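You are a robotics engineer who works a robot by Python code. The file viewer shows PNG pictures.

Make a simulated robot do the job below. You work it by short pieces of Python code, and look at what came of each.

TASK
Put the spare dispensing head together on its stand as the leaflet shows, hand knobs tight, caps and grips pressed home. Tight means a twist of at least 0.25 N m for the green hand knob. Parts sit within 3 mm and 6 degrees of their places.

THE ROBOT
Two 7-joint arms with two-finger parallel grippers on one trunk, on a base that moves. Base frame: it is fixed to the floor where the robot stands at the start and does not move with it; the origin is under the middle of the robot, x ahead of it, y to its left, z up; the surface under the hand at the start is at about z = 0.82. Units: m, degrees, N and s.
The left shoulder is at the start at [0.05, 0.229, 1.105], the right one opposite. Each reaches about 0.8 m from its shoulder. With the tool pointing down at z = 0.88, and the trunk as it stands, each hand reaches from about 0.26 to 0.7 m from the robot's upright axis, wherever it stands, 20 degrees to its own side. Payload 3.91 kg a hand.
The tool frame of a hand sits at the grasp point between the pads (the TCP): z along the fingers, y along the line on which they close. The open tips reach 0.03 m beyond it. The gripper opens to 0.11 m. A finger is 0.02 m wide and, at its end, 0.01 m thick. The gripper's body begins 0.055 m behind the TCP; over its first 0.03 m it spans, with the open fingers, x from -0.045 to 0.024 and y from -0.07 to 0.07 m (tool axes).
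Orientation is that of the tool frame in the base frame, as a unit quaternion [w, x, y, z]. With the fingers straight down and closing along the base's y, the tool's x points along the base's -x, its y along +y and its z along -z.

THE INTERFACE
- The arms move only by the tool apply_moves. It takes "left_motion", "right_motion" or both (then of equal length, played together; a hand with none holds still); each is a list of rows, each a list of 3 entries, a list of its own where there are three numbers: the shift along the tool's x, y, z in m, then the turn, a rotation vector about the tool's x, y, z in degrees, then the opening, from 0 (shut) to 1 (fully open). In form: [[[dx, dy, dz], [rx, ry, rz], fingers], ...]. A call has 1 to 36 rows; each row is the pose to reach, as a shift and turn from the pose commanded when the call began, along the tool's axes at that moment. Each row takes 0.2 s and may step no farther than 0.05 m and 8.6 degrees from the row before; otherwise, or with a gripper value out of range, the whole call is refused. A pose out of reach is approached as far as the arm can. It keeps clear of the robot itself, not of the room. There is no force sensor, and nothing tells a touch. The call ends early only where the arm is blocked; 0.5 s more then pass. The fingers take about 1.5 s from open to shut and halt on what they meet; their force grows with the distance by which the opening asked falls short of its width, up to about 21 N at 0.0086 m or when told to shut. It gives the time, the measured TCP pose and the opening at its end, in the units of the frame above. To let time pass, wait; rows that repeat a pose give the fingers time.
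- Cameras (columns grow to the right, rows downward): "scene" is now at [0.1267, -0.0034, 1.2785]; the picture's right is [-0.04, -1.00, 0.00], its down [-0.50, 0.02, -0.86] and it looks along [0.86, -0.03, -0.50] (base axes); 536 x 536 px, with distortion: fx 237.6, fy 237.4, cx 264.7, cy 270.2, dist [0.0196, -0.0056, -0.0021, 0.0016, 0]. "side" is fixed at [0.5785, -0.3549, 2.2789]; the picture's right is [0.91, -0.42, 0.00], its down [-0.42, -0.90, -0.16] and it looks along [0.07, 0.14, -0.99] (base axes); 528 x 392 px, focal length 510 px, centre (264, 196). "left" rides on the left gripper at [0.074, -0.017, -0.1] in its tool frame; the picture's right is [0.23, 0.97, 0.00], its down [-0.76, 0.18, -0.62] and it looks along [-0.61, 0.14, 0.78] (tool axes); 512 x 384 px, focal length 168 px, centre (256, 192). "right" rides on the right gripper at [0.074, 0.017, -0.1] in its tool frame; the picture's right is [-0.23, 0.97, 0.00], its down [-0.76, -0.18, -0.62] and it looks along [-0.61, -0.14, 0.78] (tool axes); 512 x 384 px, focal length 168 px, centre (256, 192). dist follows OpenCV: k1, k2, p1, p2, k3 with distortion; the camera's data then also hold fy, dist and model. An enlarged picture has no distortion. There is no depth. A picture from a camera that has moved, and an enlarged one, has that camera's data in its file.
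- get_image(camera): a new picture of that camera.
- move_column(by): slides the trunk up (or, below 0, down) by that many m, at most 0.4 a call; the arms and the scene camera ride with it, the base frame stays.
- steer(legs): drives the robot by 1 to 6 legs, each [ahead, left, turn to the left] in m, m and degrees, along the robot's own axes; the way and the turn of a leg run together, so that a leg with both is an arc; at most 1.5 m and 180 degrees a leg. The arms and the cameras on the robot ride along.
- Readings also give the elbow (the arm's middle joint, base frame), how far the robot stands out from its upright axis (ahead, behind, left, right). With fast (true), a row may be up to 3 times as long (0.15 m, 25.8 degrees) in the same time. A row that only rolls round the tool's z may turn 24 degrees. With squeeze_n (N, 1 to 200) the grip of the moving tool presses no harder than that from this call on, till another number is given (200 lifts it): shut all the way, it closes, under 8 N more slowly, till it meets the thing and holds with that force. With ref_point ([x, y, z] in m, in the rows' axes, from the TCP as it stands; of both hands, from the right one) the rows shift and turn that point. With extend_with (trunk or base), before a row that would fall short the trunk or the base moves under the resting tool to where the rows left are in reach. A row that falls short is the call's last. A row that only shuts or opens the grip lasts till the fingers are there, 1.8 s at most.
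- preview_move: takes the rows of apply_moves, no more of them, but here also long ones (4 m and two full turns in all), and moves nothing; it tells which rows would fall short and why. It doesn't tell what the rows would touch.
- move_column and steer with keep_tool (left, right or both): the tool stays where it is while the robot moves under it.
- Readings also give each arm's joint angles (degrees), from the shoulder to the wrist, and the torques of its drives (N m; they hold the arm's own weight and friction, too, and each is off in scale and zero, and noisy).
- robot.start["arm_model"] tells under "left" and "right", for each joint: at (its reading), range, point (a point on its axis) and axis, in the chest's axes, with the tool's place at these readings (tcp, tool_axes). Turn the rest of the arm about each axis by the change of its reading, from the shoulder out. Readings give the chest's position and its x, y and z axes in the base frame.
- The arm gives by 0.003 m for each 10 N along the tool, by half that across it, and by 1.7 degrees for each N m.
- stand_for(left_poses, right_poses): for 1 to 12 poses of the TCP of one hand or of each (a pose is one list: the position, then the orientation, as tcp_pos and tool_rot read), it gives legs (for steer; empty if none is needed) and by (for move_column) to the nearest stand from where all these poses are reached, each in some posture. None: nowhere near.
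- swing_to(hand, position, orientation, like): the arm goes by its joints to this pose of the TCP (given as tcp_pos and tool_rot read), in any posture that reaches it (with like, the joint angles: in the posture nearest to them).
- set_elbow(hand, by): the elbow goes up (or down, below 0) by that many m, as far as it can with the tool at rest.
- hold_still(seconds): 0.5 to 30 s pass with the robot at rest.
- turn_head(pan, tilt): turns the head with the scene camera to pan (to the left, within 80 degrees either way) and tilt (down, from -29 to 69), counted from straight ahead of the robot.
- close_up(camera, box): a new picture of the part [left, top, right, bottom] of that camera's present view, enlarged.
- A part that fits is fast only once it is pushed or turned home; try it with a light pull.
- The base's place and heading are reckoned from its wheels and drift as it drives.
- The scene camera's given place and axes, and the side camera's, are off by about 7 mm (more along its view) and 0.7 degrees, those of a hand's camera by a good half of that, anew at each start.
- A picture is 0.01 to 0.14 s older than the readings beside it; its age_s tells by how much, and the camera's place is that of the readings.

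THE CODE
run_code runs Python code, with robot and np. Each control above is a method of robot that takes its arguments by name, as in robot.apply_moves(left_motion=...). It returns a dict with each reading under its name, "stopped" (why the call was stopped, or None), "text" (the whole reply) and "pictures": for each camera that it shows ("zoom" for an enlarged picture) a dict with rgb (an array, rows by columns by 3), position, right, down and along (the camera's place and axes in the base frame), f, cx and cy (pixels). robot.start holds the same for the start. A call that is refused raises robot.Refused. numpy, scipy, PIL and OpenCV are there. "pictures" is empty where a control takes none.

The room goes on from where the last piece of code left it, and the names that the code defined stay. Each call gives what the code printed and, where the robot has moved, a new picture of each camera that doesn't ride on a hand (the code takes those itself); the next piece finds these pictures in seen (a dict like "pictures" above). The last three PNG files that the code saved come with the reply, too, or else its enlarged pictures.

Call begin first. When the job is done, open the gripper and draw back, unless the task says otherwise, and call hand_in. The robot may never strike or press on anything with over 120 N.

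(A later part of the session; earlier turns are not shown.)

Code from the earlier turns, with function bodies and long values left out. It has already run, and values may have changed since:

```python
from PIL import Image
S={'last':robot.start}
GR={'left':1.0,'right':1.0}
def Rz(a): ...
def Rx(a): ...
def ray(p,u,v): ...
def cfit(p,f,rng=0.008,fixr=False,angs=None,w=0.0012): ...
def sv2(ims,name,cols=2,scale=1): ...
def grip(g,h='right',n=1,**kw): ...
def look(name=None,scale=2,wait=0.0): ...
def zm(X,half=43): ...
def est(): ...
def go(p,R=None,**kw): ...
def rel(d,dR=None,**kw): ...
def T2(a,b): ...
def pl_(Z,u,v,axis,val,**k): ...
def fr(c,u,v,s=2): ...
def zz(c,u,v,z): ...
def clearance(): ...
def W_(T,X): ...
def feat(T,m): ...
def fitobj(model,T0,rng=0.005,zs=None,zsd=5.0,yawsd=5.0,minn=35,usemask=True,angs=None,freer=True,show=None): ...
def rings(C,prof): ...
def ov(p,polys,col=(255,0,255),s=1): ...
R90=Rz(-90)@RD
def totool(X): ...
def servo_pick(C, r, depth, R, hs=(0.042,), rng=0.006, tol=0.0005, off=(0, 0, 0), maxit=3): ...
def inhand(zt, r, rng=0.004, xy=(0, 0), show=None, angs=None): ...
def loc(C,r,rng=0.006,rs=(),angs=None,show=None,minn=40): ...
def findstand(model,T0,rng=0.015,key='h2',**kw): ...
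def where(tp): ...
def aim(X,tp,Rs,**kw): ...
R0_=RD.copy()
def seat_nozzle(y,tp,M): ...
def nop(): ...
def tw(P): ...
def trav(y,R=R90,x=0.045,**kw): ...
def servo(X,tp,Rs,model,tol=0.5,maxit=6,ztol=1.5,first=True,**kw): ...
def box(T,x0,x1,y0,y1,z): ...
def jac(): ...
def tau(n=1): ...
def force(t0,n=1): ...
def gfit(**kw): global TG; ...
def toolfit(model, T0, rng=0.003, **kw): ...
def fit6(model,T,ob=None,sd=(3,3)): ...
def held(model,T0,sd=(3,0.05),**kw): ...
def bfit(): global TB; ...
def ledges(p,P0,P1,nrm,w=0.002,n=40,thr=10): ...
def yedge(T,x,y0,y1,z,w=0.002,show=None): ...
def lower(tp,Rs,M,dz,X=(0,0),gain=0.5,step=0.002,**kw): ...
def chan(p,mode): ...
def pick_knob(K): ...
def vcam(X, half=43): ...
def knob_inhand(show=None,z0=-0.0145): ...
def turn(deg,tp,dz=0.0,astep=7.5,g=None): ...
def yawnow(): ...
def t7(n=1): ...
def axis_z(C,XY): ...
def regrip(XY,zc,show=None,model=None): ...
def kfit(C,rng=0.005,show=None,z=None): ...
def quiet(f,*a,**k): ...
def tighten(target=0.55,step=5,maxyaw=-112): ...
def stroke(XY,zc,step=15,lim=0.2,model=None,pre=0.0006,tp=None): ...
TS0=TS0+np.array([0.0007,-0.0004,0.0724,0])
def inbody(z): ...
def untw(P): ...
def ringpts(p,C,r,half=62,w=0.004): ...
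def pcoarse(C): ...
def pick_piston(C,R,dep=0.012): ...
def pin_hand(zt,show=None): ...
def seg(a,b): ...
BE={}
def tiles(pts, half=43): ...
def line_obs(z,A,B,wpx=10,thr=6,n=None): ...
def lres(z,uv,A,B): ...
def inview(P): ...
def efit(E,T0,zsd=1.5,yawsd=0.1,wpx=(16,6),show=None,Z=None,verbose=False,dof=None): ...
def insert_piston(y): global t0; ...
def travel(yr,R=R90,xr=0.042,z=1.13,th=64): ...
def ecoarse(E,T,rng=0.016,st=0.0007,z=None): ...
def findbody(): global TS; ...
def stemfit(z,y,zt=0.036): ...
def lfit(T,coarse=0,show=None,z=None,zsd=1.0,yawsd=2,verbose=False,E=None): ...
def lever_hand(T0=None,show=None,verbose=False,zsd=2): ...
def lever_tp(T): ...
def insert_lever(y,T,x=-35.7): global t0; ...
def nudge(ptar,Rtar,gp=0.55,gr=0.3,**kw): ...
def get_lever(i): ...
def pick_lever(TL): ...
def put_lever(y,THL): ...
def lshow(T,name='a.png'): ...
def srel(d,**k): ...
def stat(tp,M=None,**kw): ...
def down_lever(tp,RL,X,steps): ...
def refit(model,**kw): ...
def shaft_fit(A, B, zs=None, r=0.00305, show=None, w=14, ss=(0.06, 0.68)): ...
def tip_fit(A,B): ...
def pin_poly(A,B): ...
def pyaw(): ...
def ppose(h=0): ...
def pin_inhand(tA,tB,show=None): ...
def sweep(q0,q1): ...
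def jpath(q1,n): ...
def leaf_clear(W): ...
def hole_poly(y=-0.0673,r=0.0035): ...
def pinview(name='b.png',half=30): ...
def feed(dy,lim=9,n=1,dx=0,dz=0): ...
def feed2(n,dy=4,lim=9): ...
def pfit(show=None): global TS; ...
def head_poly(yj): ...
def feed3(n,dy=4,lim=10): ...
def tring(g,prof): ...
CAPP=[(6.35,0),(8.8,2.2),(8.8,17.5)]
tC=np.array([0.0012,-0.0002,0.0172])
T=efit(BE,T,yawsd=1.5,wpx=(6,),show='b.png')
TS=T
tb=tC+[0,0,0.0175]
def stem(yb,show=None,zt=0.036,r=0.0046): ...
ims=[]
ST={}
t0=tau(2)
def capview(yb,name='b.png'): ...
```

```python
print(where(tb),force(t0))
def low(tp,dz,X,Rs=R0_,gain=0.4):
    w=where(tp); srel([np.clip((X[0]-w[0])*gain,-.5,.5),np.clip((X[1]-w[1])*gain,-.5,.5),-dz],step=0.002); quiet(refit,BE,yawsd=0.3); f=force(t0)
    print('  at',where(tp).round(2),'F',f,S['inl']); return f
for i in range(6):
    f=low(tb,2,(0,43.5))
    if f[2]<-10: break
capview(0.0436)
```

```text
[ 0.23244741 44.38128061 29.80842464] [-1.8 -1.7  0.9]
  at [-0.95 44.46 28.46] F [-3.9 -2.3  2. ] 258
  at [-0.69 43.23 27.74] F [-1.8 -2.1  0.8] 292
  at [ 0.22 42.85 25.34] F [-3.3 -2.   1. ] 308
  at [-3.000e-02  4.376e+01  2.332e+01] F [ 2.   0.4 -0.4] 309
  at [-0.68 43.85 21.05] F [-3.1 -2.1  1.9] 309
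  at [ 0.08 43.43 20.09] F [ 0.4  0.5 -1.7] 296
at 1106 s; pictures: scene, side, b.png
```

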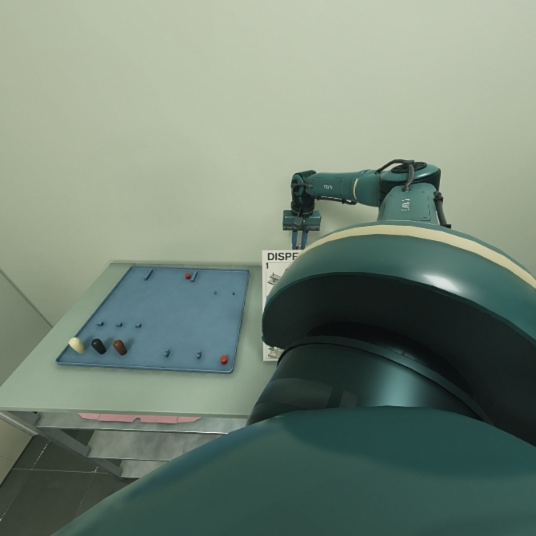

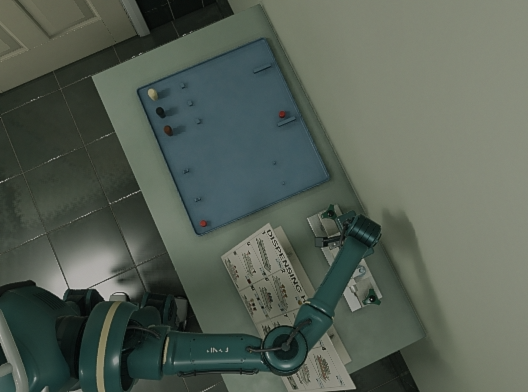

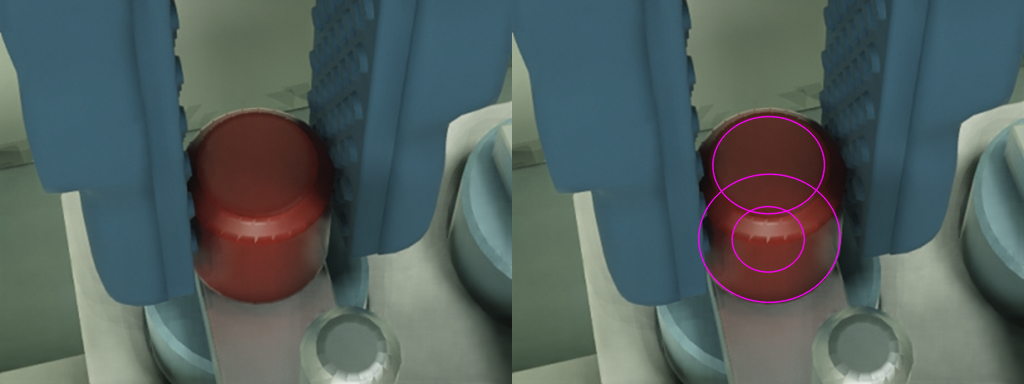

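```python
def capz(yb):
    # cap-top height assuming it is centred on the stem
    g=quiet(inhand,tC[2],0.00635,0.003); P=where(g[:3])/1000; c=Rz(TS[3]).T@(S['cam'][0]-TS[:3]); d=P-c; s=(0-c[0])/d[0]
    return (g*1000).round(2),((c+d*s)*1000).round(2)
print(capz(0.0436))
for i in range(7):
    f=low(tb,1.5,(0,43.5),gain=0.2); print('    ',capz(0.0436))
    if f[2]<-19: break
capview(0.0436)
```

```text
(array([ 1.18, -0.17, 17.2 ,  6.98]), array([ 0.  , 43.43, 37.78]))
  at [ 0.16 43.53 21.17] F [-2.  -3.5 -4.5] 281
     (array([ 1.16, -0.19, 17.2 ,  6.96]), array([ 0.  , 43.5 , 38.94]))
  at [ 0.15 43.4  21.09] F [-0.1 -2.  -9. ] 286
     (array([ 1.16, -0.18, 17.2 ,  6.96]), array([ 0.  , 43.37, 38.84]))
  at [-0.14 43.34 20.84] F [-8.1 -4.9 -6.1] 286
     (array([ 1.17, -0.17, 17.2 ,  6.98]), array([ 0.  , 43.21, 38.01]))
  at [ 0.11 43.35 20.8 ] F [ -3.1  -3.2 -11.8] 282
     (array([ 1.16, -0.16, 17.2 ,  6.97]), array([ 0.  , 43.27, 38.43]))
  at [ 0.57 43.59 19.49] F [-9.1 -5.9 -9.8] 305
     (array([ 0.42, -0.32, 17.2 ,  7.02]), array([ 0.  , 43.61, 39.05]))
  at [-0.07 43.58 18.46] F [ -8.7  -5.3 -10.3] 297
     (array([-0.13, -0.45, 17.2 ,  7.08]), array([ 0.  , 43.46, 37.9 ]))
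  at [ 0.53 43.54 17.34] F [ -2.6  -2.9 -13.7] 291
     (array([-0.83, -0.6 , 17.2 ,  7.13]), array([ 0.  , 43.54, 38.87]))
at 1110 s; pictures: scene, side, b.png
```

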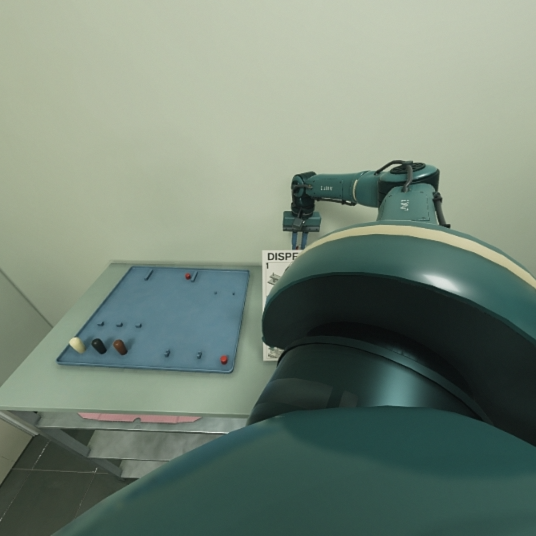

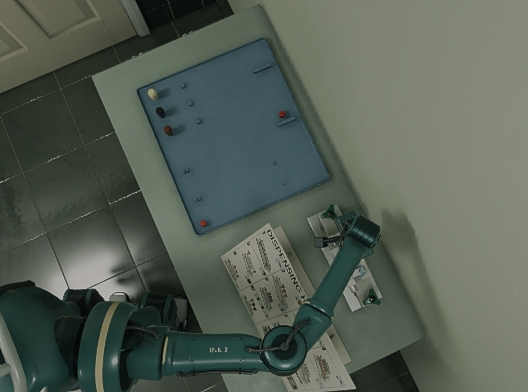

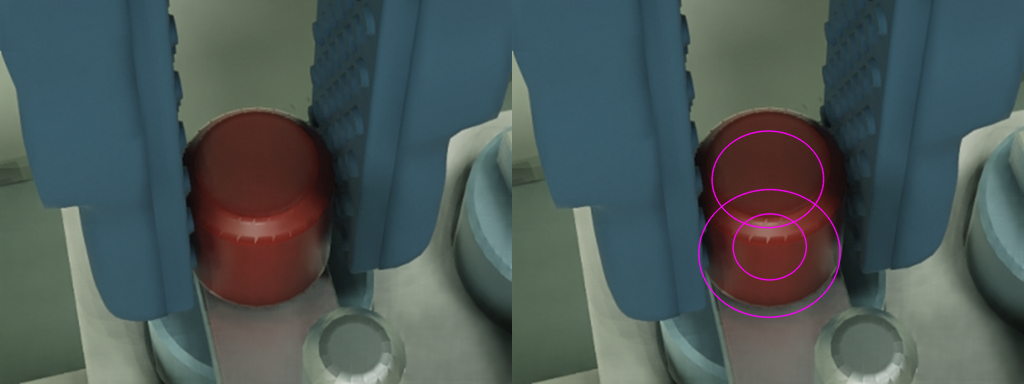

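```python
grip(0.25)
tip=np.array([0,0,0.030])
srel([0,0,20],step=0.008); quiet(refit,BE,yawsd=0.3); print(where(tip))
z0=inbody(zm(W_(TS,[0,0.0436,0.03]),25)); 
if where(tip)[2]<43: srel([0,0,44-where(tip)[2]])
grip(0.0)
servo([0,0.0435,0.042],tip,R0_,BE,tol=0.8,maxit=3,yawsd=0.3)
t0=tau(2)
for i in range(8):
    f=low(tip,2,(0,43.5),gain=0.2)
    if f[2]<-30: break
z1=inbody(zm(W_(TS,[0,0.0436,0.03]),25))
sv2([ov(z,rings([0,0.0435,0.0384],[(6.9,0),(8.8,-17.5)])) for z in (z0,z1)],'b.png',2)
```

```text
width 0.027 None
[ 1.4731865  44.51357429 32.7095565 ]
width 0.0 None
 efit [ 838.32 -292.25  948.91    8.88] inl 297/347
  off [-0.53 -0.19 -0.75] [0.23 0.05 0.02]
  at [ 0.84 43.5  40.06] F [ 0.9 -0.  -1.8] 285
  at [ 0.24 42.54 37.75] F [ 2.1  1.1 -1.5] 279
  at [ 0.25 42.54 37.72] F [ 1.2  0.  -5.2] 279
  at [ 0.27 42.51 37.69] F [ 0.9 -0.6 -8.3] 278
  at [ 0.42 42.65 37.29] F [  0.5  -0.  -11.1] 302
  at [ 0.51 42.89 37.24] F [ -1.6  -1.5 -13.3] 307
  at [ 0.57 43.   37.22] F [ -3.1  -2.  -15.8] 290
  at [2.000e-02 4.320e+01 3.702e+01] F [ -9.3  -2.6 -15.2] 284
at 1119 s; pictures: scene, side, b.png
```

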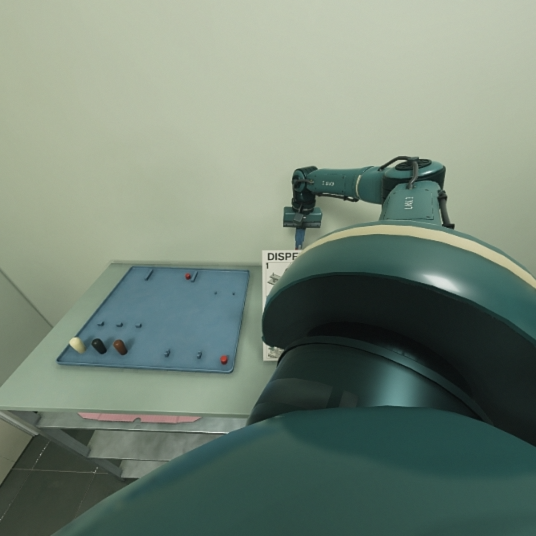

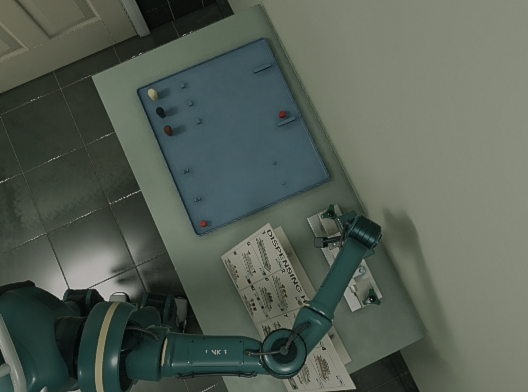

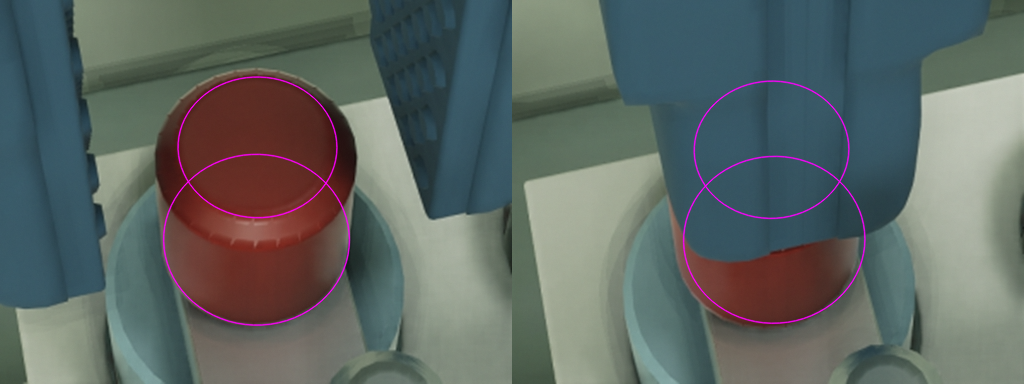

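```python
J=jac(); d=tau(1)-t0; print(d.round(2)); print(np.linalg.lstsq(J.T,d,rcond=None)[0].round(1), (J[:3].T@[0,0,-1]).round(3), TS)
srel([0,0,8],step=0.004); quiet(refit,BE,yawsd=0.3); print(where(tip),force(t0))
srel([0,0,12],step=0.004); quiet(refit,BE,yawsd=0.3); print(where(tip),force(t0))
grip(0.25)
servo([0,0.0435,0.027],tip,R0_,BE,tol=0.7,maxit=3,yawsd=0.3)
z1=inbody(zm(W_(TS,[0,0.0436,0.03]),25))
sv2([ov(z,rings([0,0.0435,0.0384],[(6.9,0),(8.8,-17.5)])) for z in (z0,z1)],'b.png',2)
```

```text
[-3.6  -6.63 -7.24  2.38  0.4  -0.14  0.06]
[-14.6  -6.3 -19.9   1.8  -2.6  -0.1] [-0.261 -0.358 -0.273  0.048 -0.     0.002  0.   ] [ 0.83965829 -0.29208448  0.94895153  8.79577401]
[-0.09995364 43.24217095 37.17520691] [ 0.5  1.6 -6.6]
[-0.07387759 43.98943422 46.95335652] [-2.6 -0.8  0.7]
width 0.028 None
 efit [ 839.07 -291.87  949.15    8.75] inl 299/350
  off [ 1.04  0.07 -0.21] [-0.17  0.08 -0.  ]
 efit [ 838.16 -292.08  949.44    8.75] inl 292/349
  off [-0.44  0.21  0.55] [-0.15  0.03  0.11]
at 1123 s; pictures: scene, side, b.png
```

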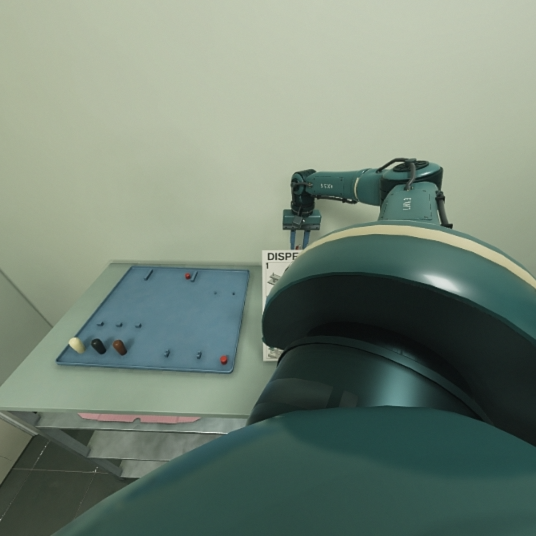

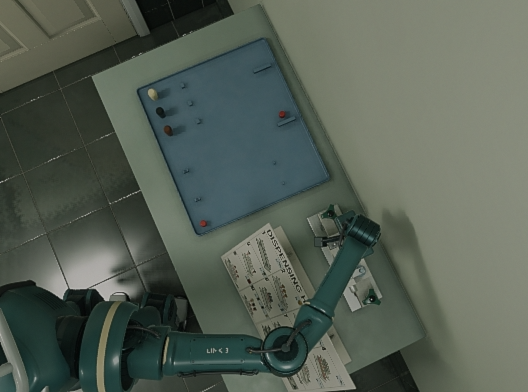

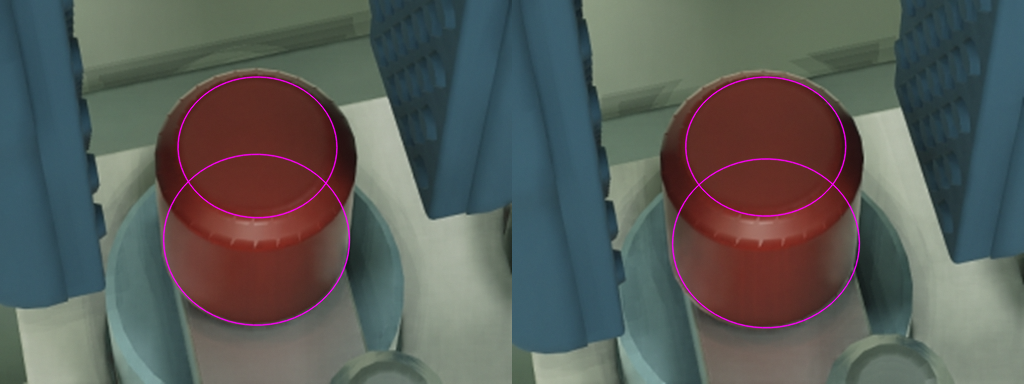

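```python
grip(0.0); quiet(refit,BE,yawsd=0.3); t0=tau(2)
def bview(X,half=36): return inbody(zm(W_(TS,X),half))
za=bview([-0.008,0.0436,0.02]); print(where(tip))
srel([0,0,3],step=0.0015); quiet(refit,BE,yawsd=0.3); print(where(tip),force(t0)); 
srel([0,0,2],step=0.0015); quiet(refit,BE,yawsd=0.3); print(where(tip),force(t0)); 
zb=bview([-0.008,0.0436,0.02])
sv2([ov(z,rings([0,0.0435,0.0384],[(6.9,0)])+rings([0,0.0435,0.012],[(14,0)])+rings([-0.0356,0.0436,0.0695],[(2.6,0)])) for z in (za,zb)],'b.png',2)
```

```text
width 0.0172 None
[-0.64421023 43.62594348 27.55838577]
[-0.58168043 43.10719326 28.80580204] [-0.4 -1.6  2.4]
[-0.60251593 43.12773669 29.63003019] [1.5 0.  2.8]
at 1125 s; pictures: scene, side, b.png
```

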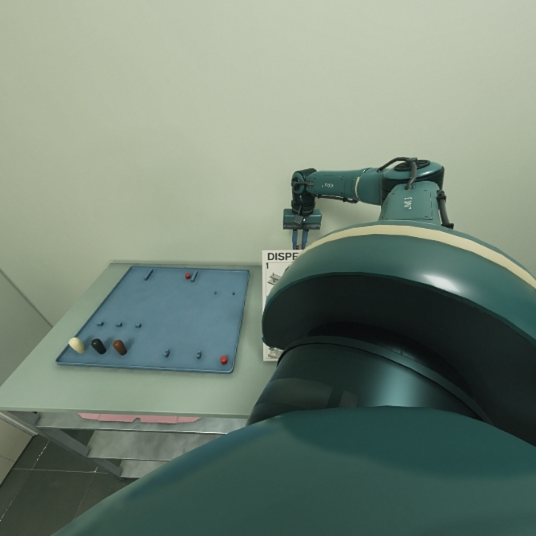

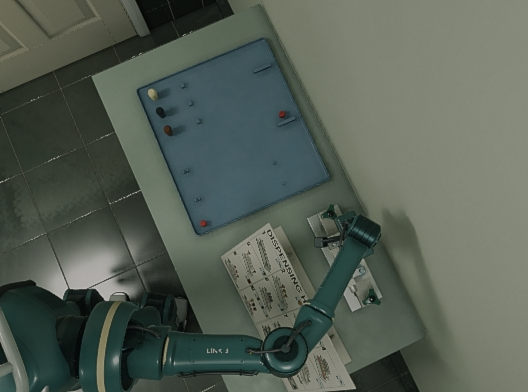

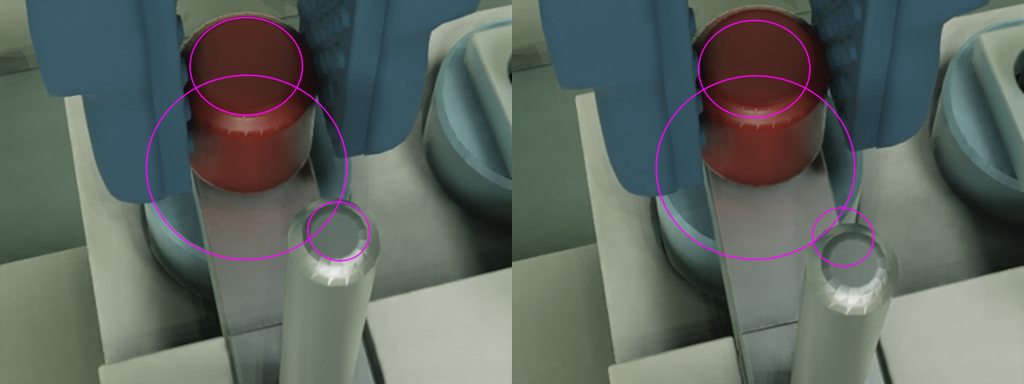

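```python
srel([0,0,-7.5],step=0.0015); quiet(refit,BE,yawsd=0.3); print(where(tip),force(t0))
srel([0,0,1.5],step=0.0015)
grip(0.25); quiet(refit,BE,yawsd=0.3)
zb=bview([-0.008,0.0436,0.02])
srel([0,0,30],step=0.01); srel([0,-30,25]); quiet(refit,BE,yawsd=0.3)
zc=bview([-0.02,0.0,0.03],70)
posts=sum([rings([-0.0356,y,0.0695],[(2.6,0),(4,-48)]) for y in (0.0436,0,-0.0436)],[])
sv2([ov(z,rings([0,0.0435,0.0384],[(6.9,0)])+posts) for z in (zb,zc)],'b.png',2)
```

```text
[-0.86347716 43.14194439 27.38579773] [ 0.1 -1.5 -5.4]
width 0.0271 None
at 1130 s; pictures: scene, side, b.png
```

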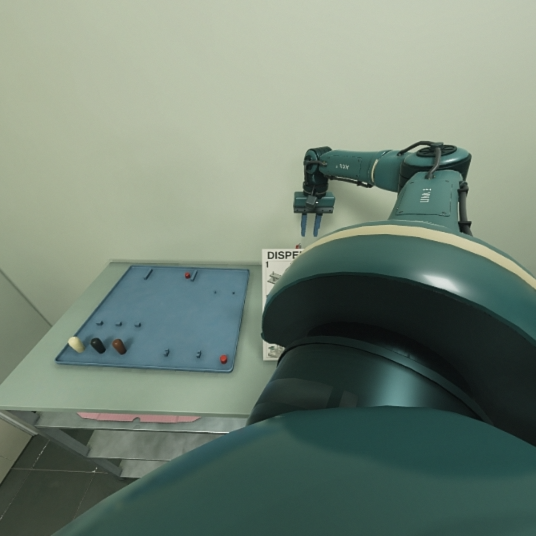

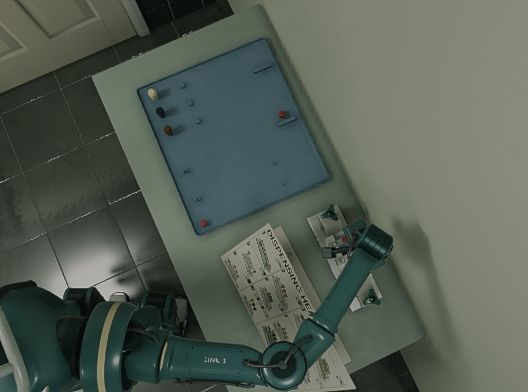

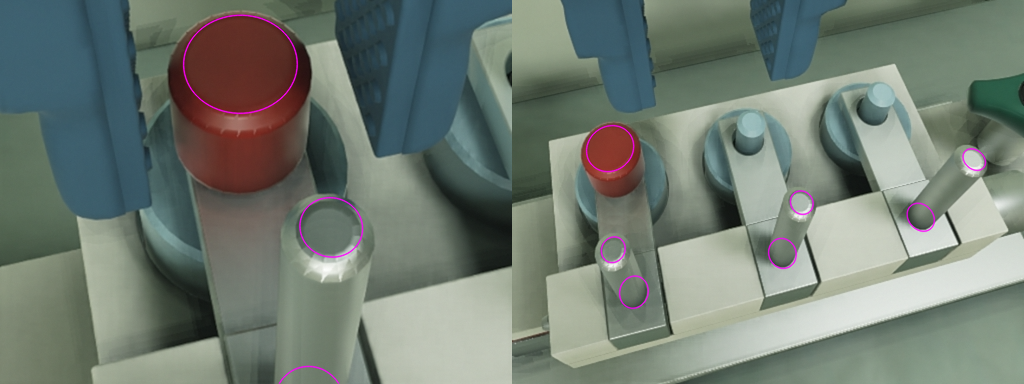

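```python
trav(0.14)
grip(0.32)
RT=Rz(TS[3]-TS0[3]+3)@R90
C2=tw([0.816,0.072,0.844]); print(C2)
go([C2[0]-0.005,C2[1]+0.0,0.95],RT); print(clearance(),S['last']['right_joint angles'])
c=look('a.png',2)
def redblob(C,half=40):
    z=zm(C,half); a=np.asarray(z['rgb']).astype(float); m=((a[...,0]-a[...,1])/(a.sum(-1)+30)>0.12)
    v,u=np.nonzero(m); o,d=ray(z,u.mean(),v.mean()); P=o+d*(C[2]-0.008-o[2])/d[2]; P[2]=C[2]; print(' blob',P.round(4),m.sum()); return P,z
C2,z=redblob(C2); Image.fromarray(ov(z,rings(C2,[(6.6,0),(8.8,-17.5)]))).save('b.png')
```

```text
robot [-0.0066, 0.1356, 72.1] stop None
width 0.035 None
[0.77519337 0.16666322 0.844     ]
-> [770.2 166.7 950. ] err [-0.6  3.3 -2.9] ang [-0.1  0.1  0.2] w 0.035 elb z 1.2543
0.284 [41.7, 89.6, -71.5, 53.7, -71.6, 66.3, -68.9]
 blob [0.7827 0.1646 0.844 ] 7143
at 1140 s; pictures: scene, side, a.png, b.png
```

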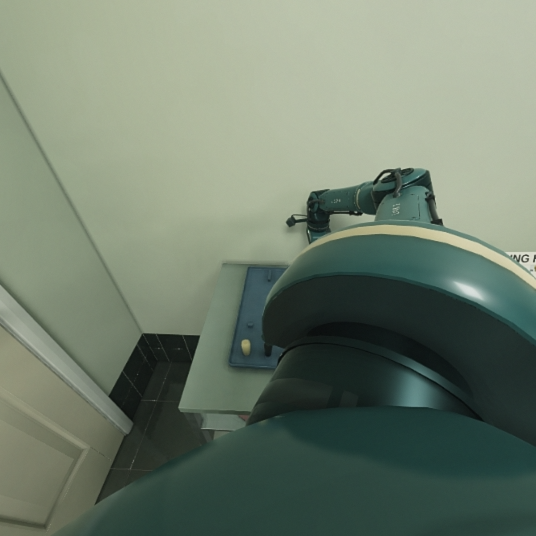

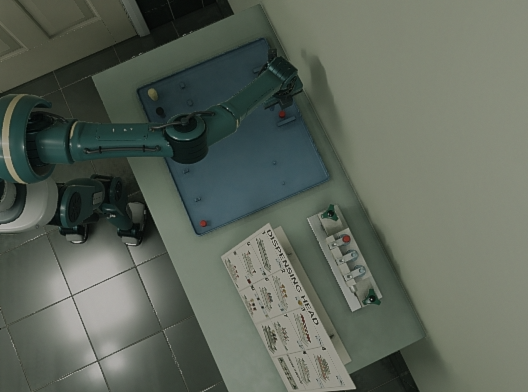

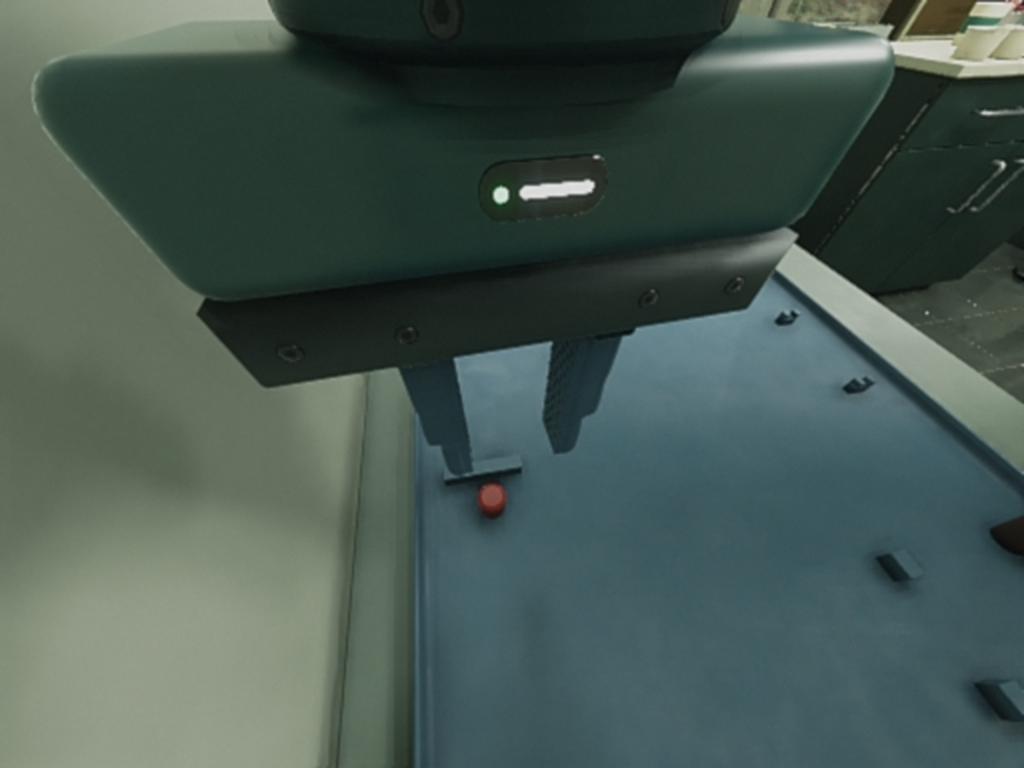

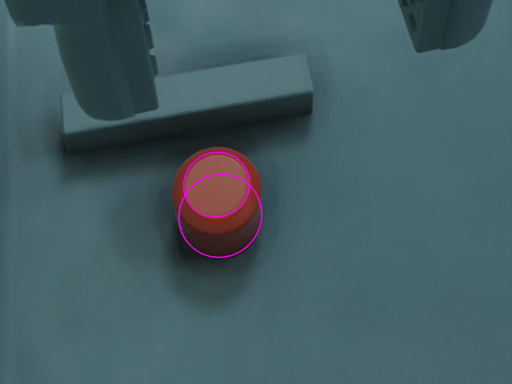

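```python
C2=servo_pick(C2,0.0064,0.018,RT,hs=(0.05,),maxit=2); print(clearance())
z=zm(C2,45); Image.fromarray(ov(z,rings(C2,[(6.3,0),(8.8,-2.2),(8.8,-17.5)]))).save('b.png')
p,R=est(); print(R.T@(C2-p))
```

```text
loc [783.23 164.94 844.     6.33] 90
 loc [783.23 164.36 844.     6.3 ] 90
  resid [ 0.75  0.61 -0.59]
 loc [783.3  166.31 844.     6.25] 90
  resid [-0.24  1.87  1.07]
0.289
[0.0019394  0.00012388 0.01692193]
at 1142 s; pictures: scene, side, b.png
```

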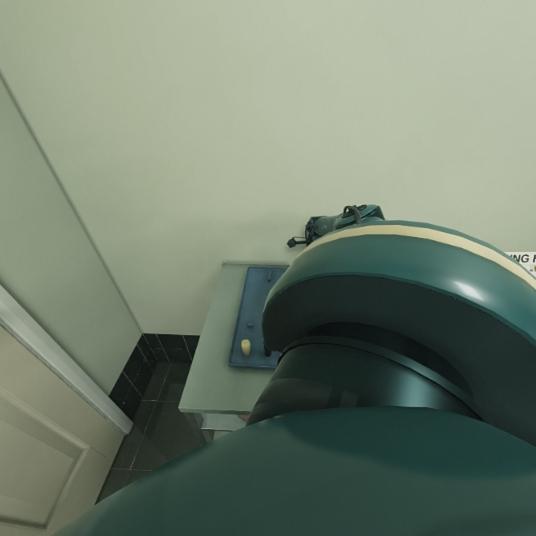

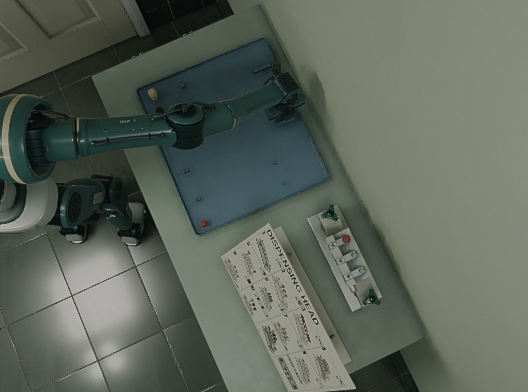

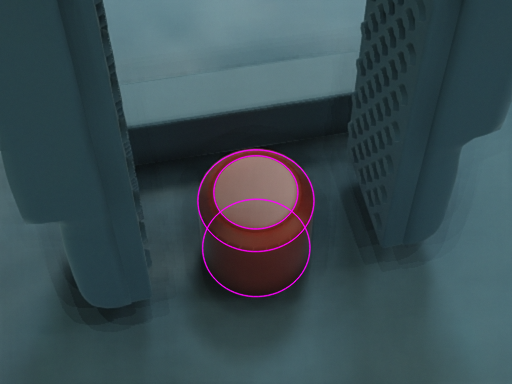

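```python
grip(0.0); look(); g=inhand(0.0175,0.00635)
rel([0,0,0.03],step=0.008,quiet=True); rel([-0.03,0.0,0.06],quiet=True); look(); g=inhand(0.0175,0.00635)
Image.fromarray(ov(S['z'],tring(g,CAPP))).save('b.png'); print(S['last']['right_gripper_width'])
assert 0.016<S['last']['right_gripper_width']<0.0185
tC=np.array(g[:3]); tb=tC+[0,0,0.0175]
trav(-0.31,R90)
aim([-0.0,0.0,0.125],tb,R0_); print(S['last']['right_joint angles'],clearance())
look('a.png',2); T=ecoarse(BE,TS,rng=0.02); T=efit(BE,T,yawsd=1.5); T=efit(BE,T,yawsd=1.5,wpx=(6,))
```

```text
width 0.017 None
 in hand [ 0.68 -0.18 17.5   6.27] 90
 in hand [ 0.68 -0.16 17.5   6.27] 90
0.0171
robot [0.0674, -0.3075, 72.3] stop None
-> [ 839.7 -292.1 1109.2] err [-2.   1.3 -0.1] ang [ 0.  -0.2  0.1] w 0.0171 elb z 1.3084
[48.1, 102.3, -55.6, 63.4, -79.7, 87.4, -153.0] 0.221
 coarse 3.8 11.5 21.9
 efit [ 842.89 -280.29  949.2     9.45] inl 277/313
 efit [ 842.89 -280.28  949.18    9.46] inl 267/309
at 1153 s; pictures: scene, side, b.png, a.png
```

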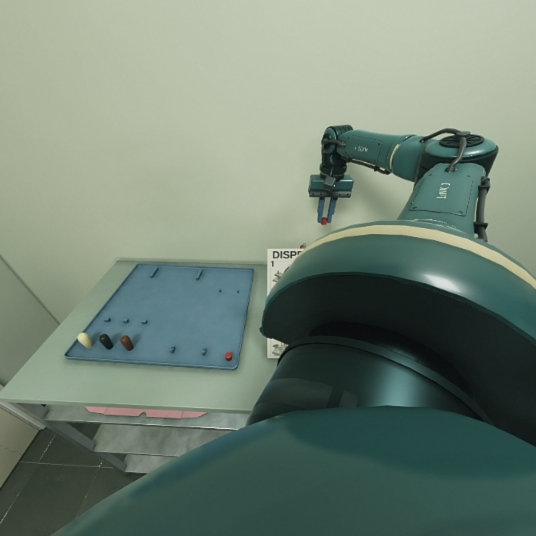

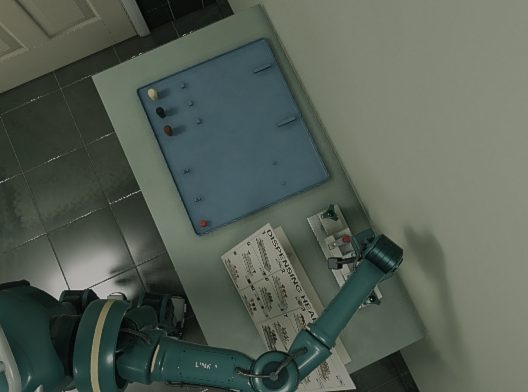

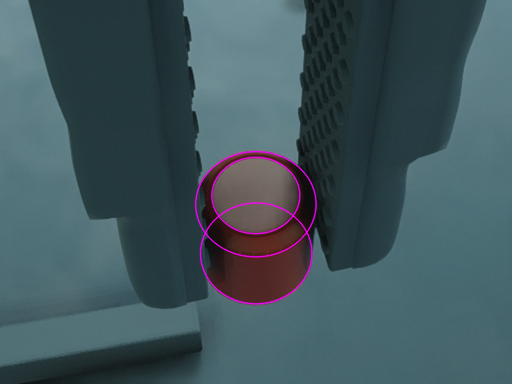

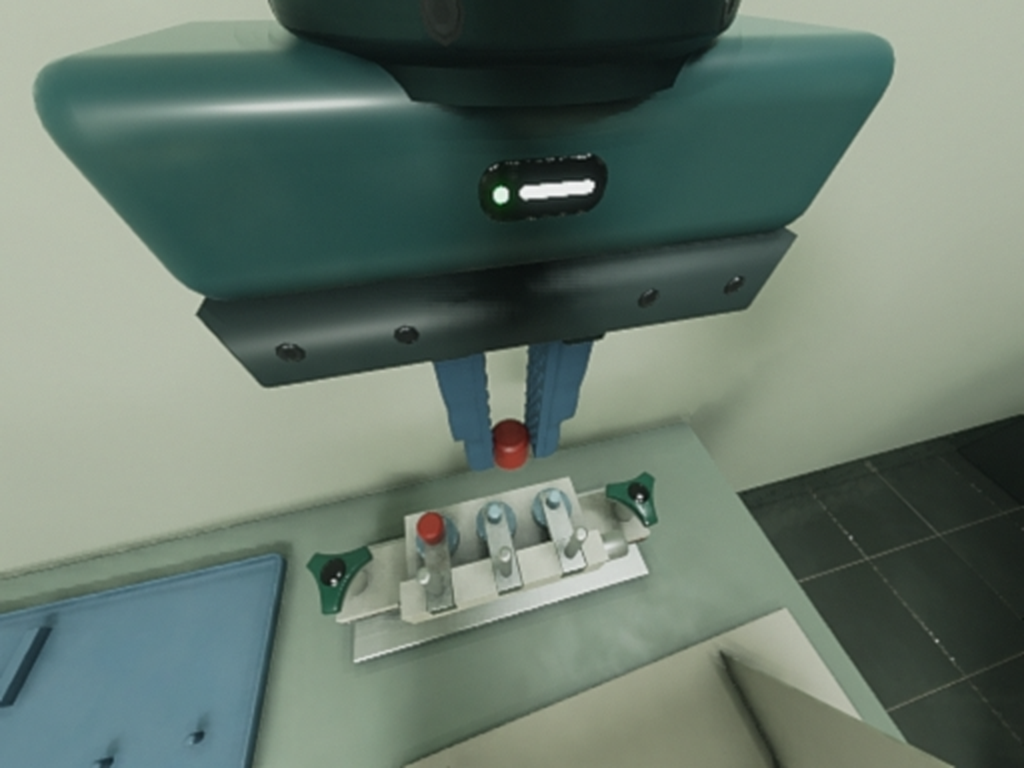

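```python
TS=T
print([j['range'] for j in robot.start['arm_model']['right']['joints']] if 'joints' in robot.start['arm_model']['right'] else robot.start['arm_model']['right'].keys())
def setcap(yb):
    global t0
    quiet(servo,[0.0,yb/1000,0.075],tb,R0_,BE,tol=1.5,maxit=1,yawsd=0.3)
    z=inbody(zm(W_(TS,[0,yb/1000,0.030]),25)); g2,uv,n=cfit(z,[0,yb/1000,0.033,0.0045],0.002,w=0.0008); print('stem',(g2*1000).round(2),n)
    assert n>50 and abs(g2[0])<0.0012 and abs(g2[1]-yb/1000)<0.0012
    X=(g2[0]*1000,g2[1]*1000)
    servo([g2[0],g2[1],0.040],tb,R0_,BE,tol=0.5,maxit=4,yawsd=0.3); print(S['last']['right_joint angles'],clearance())
    t0=tau(2)
    for i in range(14):
        f=low(tb,2,X,gain=0.4 if where(tb)[2]>24 else 0.1)
        if f[2]<-10: break
    print(capz(yb/1000)); capview(yb/1000)
setcap(0.0)
```

```text
dict_keys(['at', 'range', 'point', 'axis', 'slides', 'tcp', 'tool_axes'])
stem [-0.15 -0.04 33.    4.44] 88
 efit [ 842.31 -279.68  949.37    9.38] inl 317/357
  off [ 0.6   0.49 -0.62] [ 0.04  0.17 -0.01]
 efit [ 843.98 -281.71  949.89    9.25] inl 275/344
  off [-1.01  0.74  1.44] [-0.02  0.21  0.04]
 efit [ 842.77 -281.35  948.59    9.27] inl 305/365
  off [-0.63  0.62 -0.12] [-0.01  0.17 -0.  ]
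 efit [ 841.76 -280.69  949.77    9.28] inl 311/362
  off [ 0.07  0.76 -0.58] [0.02 0.23 0.04]
[43.9, 96.8, -64.4, 60.1, -75.1, 75.3, -154.5] 0.169
  at [-1.36 -0.17 37.49] F [ 3.9 -0.2 -2. ] 317
  at [ 0.6  -0.32 36.32] F [ 3.2  1.6 -1.1] 326
  at [-0.07 -0.77 34.79] F [ 3.1  0.4 -1.6] 318
  at [ 1.000e-02 -0.000e+00  3.371e+01] F [ 1.9  0.8 -1.4] 315
  at [2.300e-01 3.000e-02 3.057e+01] F [ 2.5  0.3 -1.8] 309
  at [-0.75 -0.2  28.79] F [ 4.   1.2 -2.3] 316
  at [-1.27 -0.12 26.89] F [ 3.3  0.9 -1.7] 320
  at [-0.23 -0.11 25.31] F [ 3.3  0.9 -1.8] 319
  at [7.800e-01 1.000e-02 2.283e+01] F [ 3.1  0.3 -2.2] 319
  at [ 0.65  0.63 20.9 ] F [ 0.8 -0.6 -0.6] 310
  at [ 0.65  0.28 20.22] F [ 1.6 -0.4 -3.2] 319
  at [-0.09  0.27 20.16] F [-5.6 -1.9 -4.6] 319
  at [ 0.19  0.2  20.09] F [ -0.1  -0.3 -10.2] 315
(array([ 0.68, -0.15, 17.5 ,  6.95]), array([ 0.  ,  0.21, 37.74]))
at 1166 s; pictures: scene, side, b.png
```

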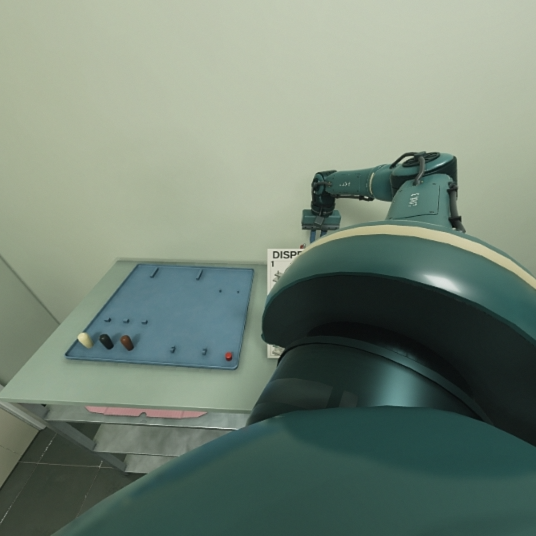

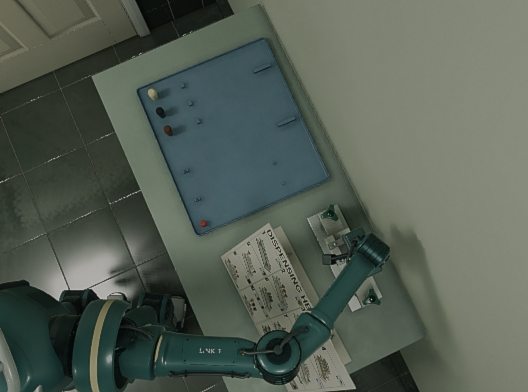

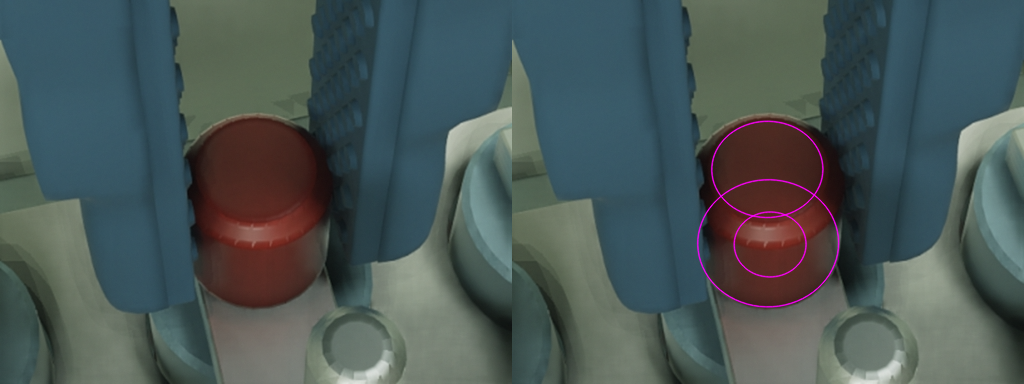

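```python
def presscap(yb):
    global t0
    srel([0,0,3],step=0.002); grip(0.25)
    srel([0,0,22],step=0.008); quiet(refit,BE,yawsd=0.3)
    if where(tip)[2]<43: srel([0,0,44-where(tip)[2]])
    grip(0.0)
    quiet(servo,[0,yb/1000,0.042],tip,R0_,BE,tol=0.8,maxit=3,yawsd=0.3)
    t0=tau(2)
    for i in range(9):
        f=low(tip,2,(0,yb),gain=0.15)
        if f[2]<-18: break
    srel([0,0,22],step=0.004); grip(0.25)
def pullcap(yb):
    global t0
    quiet(servo,[0,yb/1000,0.027],tip,R0_,BE,tol=0.7,maxit=3,yawsd=0.3)
    grip(0.0); quiet(refit,BE,yawsd=0.3); t0=tau(2)
    za=bview([-0.008,yb/1000,0.02]); print(where(tip))
    srel([0,0,5],step=0.0015); quiet(refit,BE,yawsd=0.3); print(where(tip),force(t0))
    zb=bview([-0.008,yb/1000,0.02])
    srel([0,0,-7.5],step=0.0015); quiet(refit,BE,yawsd=0.3); print(where(tip),force(t0))
    srel([0,0,1.5],step=0.0015); grip(0.25); quiet(refit,BE,yawsd=0.3)
    zc=bview([-0.008,yb/1000,0.02])
    sv2([ov(z,rings([0,yb/1000,0.0384],[(6.9,0)])+rings([-0.0356,yb/1000,0.0695],[(2.6,0)])) for z in (za,zb,zc)],'b.png',3)
    srel([0,0,30],step=0.01)
presscap(0.0); pullcap(0.0)
```

```text
width 0.027 None
width 0.0 None
  at [-0.28 -0.25 40.15] F [-0.  -0.7 -1.1] 329
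  at [-0.21  1.11 37.35] F [-0.6 -1.2 -0.4] 300
  at [-0.09  0.   37.46] F [ 0.8 -1.3 -3.2] 320
  at [-0.12 -0.17 37.42] F [-0.4 -1.7 -6.6] 323
  at [-0.06 -0.13 37.38] F [-1.7 -2.8 -7.9] 324
  at [-0.2  -0.07 37.21] F [-5.7 -4.  -8.7] 313
  at [-0.13 -0.32 37.23] F [ -4.5  -3.4 -10.6] 313
  at [-0.13 -0.15 37.71] F [ -6.1  -3.4 -14.3] 285
  at [-0.08 -0.27 37.73] F [ -7.6  -5.8 -17.1] 270
width 0.0281 None
width 0.017 None
[-0.47749612 -0.02700707 26.25507886]
[ 0.17286335 -0.18015687 31.54902539] [-3.3 -0.6  1.9]
[ 0.14804837 -0.03574318 25.77646059] [ 1.  -1.  -5.9]
width 0.027 None
at 1186 s; pictures: scene, side, b.png
```

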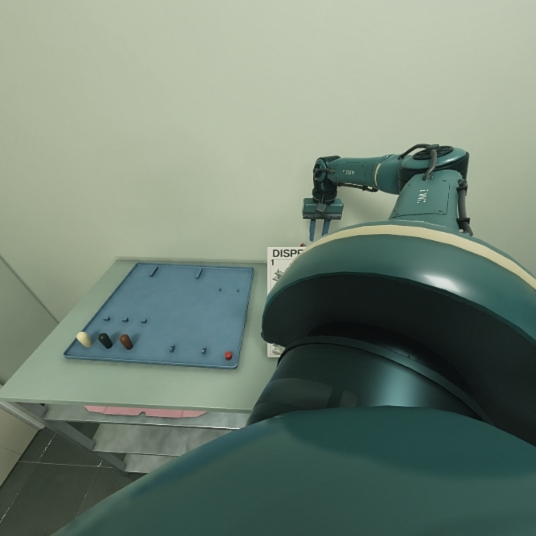

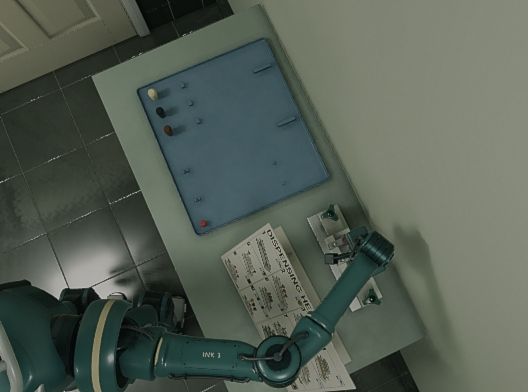

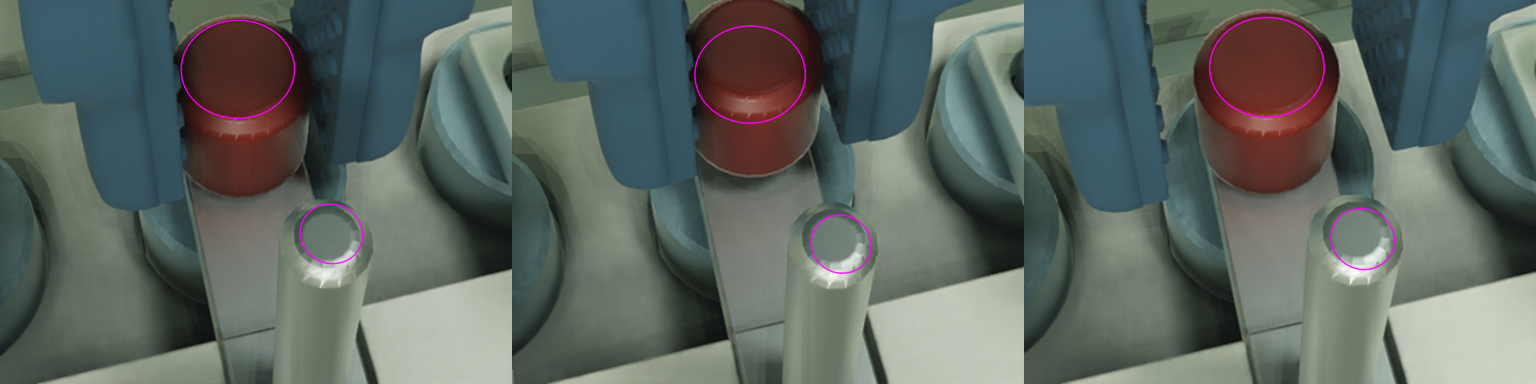

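```python
def f7():
    J=jac(); d=tau(1)-t0; return np.linalg.lstsq(J.T,d,rcond=None)[0].round(1)
def press(X,ztop,flim=30,nmax=16,Rs=R0_):
    global t0
    quiet(refit,BE,yawsd=0.3)
    if where(tip)[2]<ztop+5: srel([0,0,ztop+6-where(tip)[2]])
    if GR['right']>0: grip(0.0)
    quiet(servo,[X[0]/1000,X[1]/1000,(ztop+3.5)/1000],tip,Rs,BE,tol=0.8,maxit=3,yawsd=0.3)
    t0=tau(2); S['ovt']=0
    for i in range(nmax):
        f=low(tip,2,X,gain=0.15); S['ovt']+=2; w=where(tip); print('       ',S['ovt'],f7(),round(TS[2]*1000,1))
        if f[2]<-flim or np.hypot(w[0]-X[0],w[1]-X[1])>2.5: break
press((0,0),38,flim=28,nmax=14)
z1=bview([0,0,0.03],25); Image.fromarray(ov(z1,rings([0,0,0.0384],[(6.9,0),(8.8,-17.5)]))).save('b.png')
```

```text
width 0.0 None
  at [-0.06  0.54 39.59] F [-0.3 -0.6 -0.5] 309
        2 [-1.4 -1.7 -1.3  0.5 -0.3  0. ] 948.8
  at [-0.23  1.06 37.73] F [-3.3 -0.1 -0.1] 320
        4 [-4.6 -0.5 -1.3  0.2 -0.8 -0. ] 949.6
  at [-0.22  0.47 37.1 ] F [-4.4 -2.6 -1.9] 296
        6 [-8.1 -5.4 -4.9  1.3 -1.4  0. ] 948.5
  at [-0.05  0.94 37.45] F [-8.1 -2.5 -3.2] 327
        8 [-13.1  -5.2  -7.4   1.3  -2.5  -0. ] 949.4
  at [ 0.33  0.45 37.38] F [-2.  -1.2 -8.1] 322
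        10 [ -5.1  -3.6 -10.5   1.1  -1.1   0. ] 949.4
  at [ 0.31  0.36 37.49] F [ -3.5  -2.5 -10.9] 321
        12 [ -8.2  -6.  -14.7   1.6  -1.9   0.1] 949.7
  at [ 0.3   0.2  37.52] F [ -4.1  -3.2 -13.7] 323
        14 [ -9.5  -7.  -18.1   1.6  -2.4   0.1] 949.8
  at [ 0.28  0.12 37.26] F [-11.9  -6.7 -16.7] 327
        16 [-23.1 -14.5 -25.5   3.5  -4.6   0.1] 949.1
  at [ 0.26  0.11 37.24] F [ -9.3  -6.8 -19.5] 328
        18 [-19.6 -14.7 -27.5   3.5  -3.9   0.1] 949.1
  at [2.100e-01 2.000e-02 3.726e+01] F [ -8.4  -7.2 -23.8] 323
        20 [-19.3 -15.8 -32.1   3.8  -4.    0.1] 949.2
  at [ 0.19  0.   37.23] F [ -9.4  -8.2 -26. ] 325
        22 [-21.4 -17.6 -35.1   4.1  -4.4   0.1] 949.2
  at [1.900e-01 2.000e-02 3.713e+01] F [ -9.1  -8.3 -29.5] 323
        24 [-21.4 -18.1 -38.8   4.3  -4.4   0.2] 949.2
at 1196 s; pictures: scene, side, b.png
```

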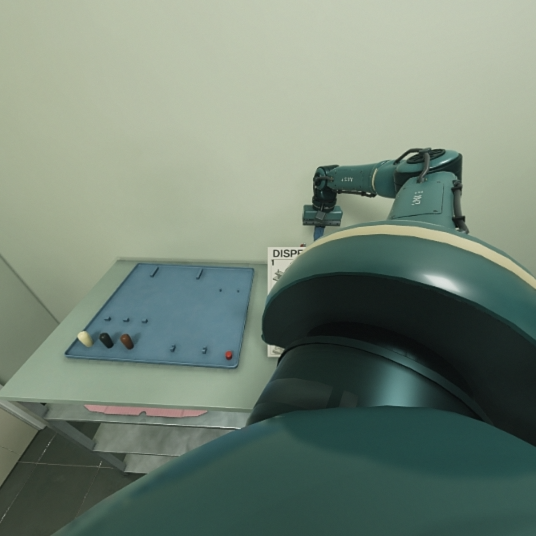

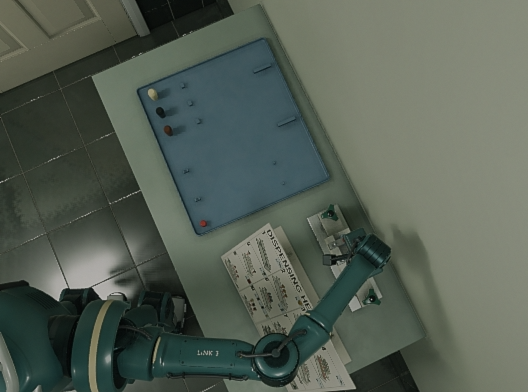

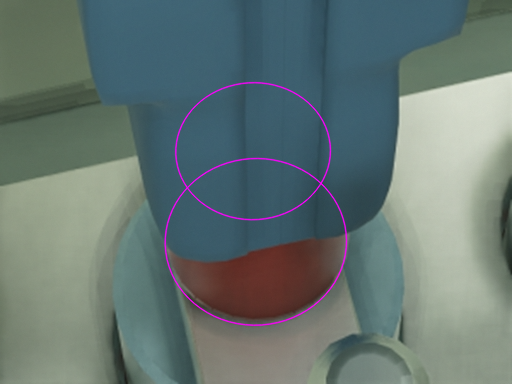

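```python
srel([0,0,28],step=0.003); grip(0.25); pullcap(0.0); print(TS)
```

```text
width 0.028 None
width 0.0168 None
[ 0.61012173 -0.50257301 25.53197246]
[-0.03821501 -0.67252034 30.01698604] [ 2.2  1.3 -1.2]
[-0.39751395 -0.51488309 24.84349161] [-0.6 -0.8 -5.9]
width 0.0268 None
[ 0.84320905 -0.27964071  0.94881274  9.45654612]
at 1207 s; pictures: scene, side, b.png
```

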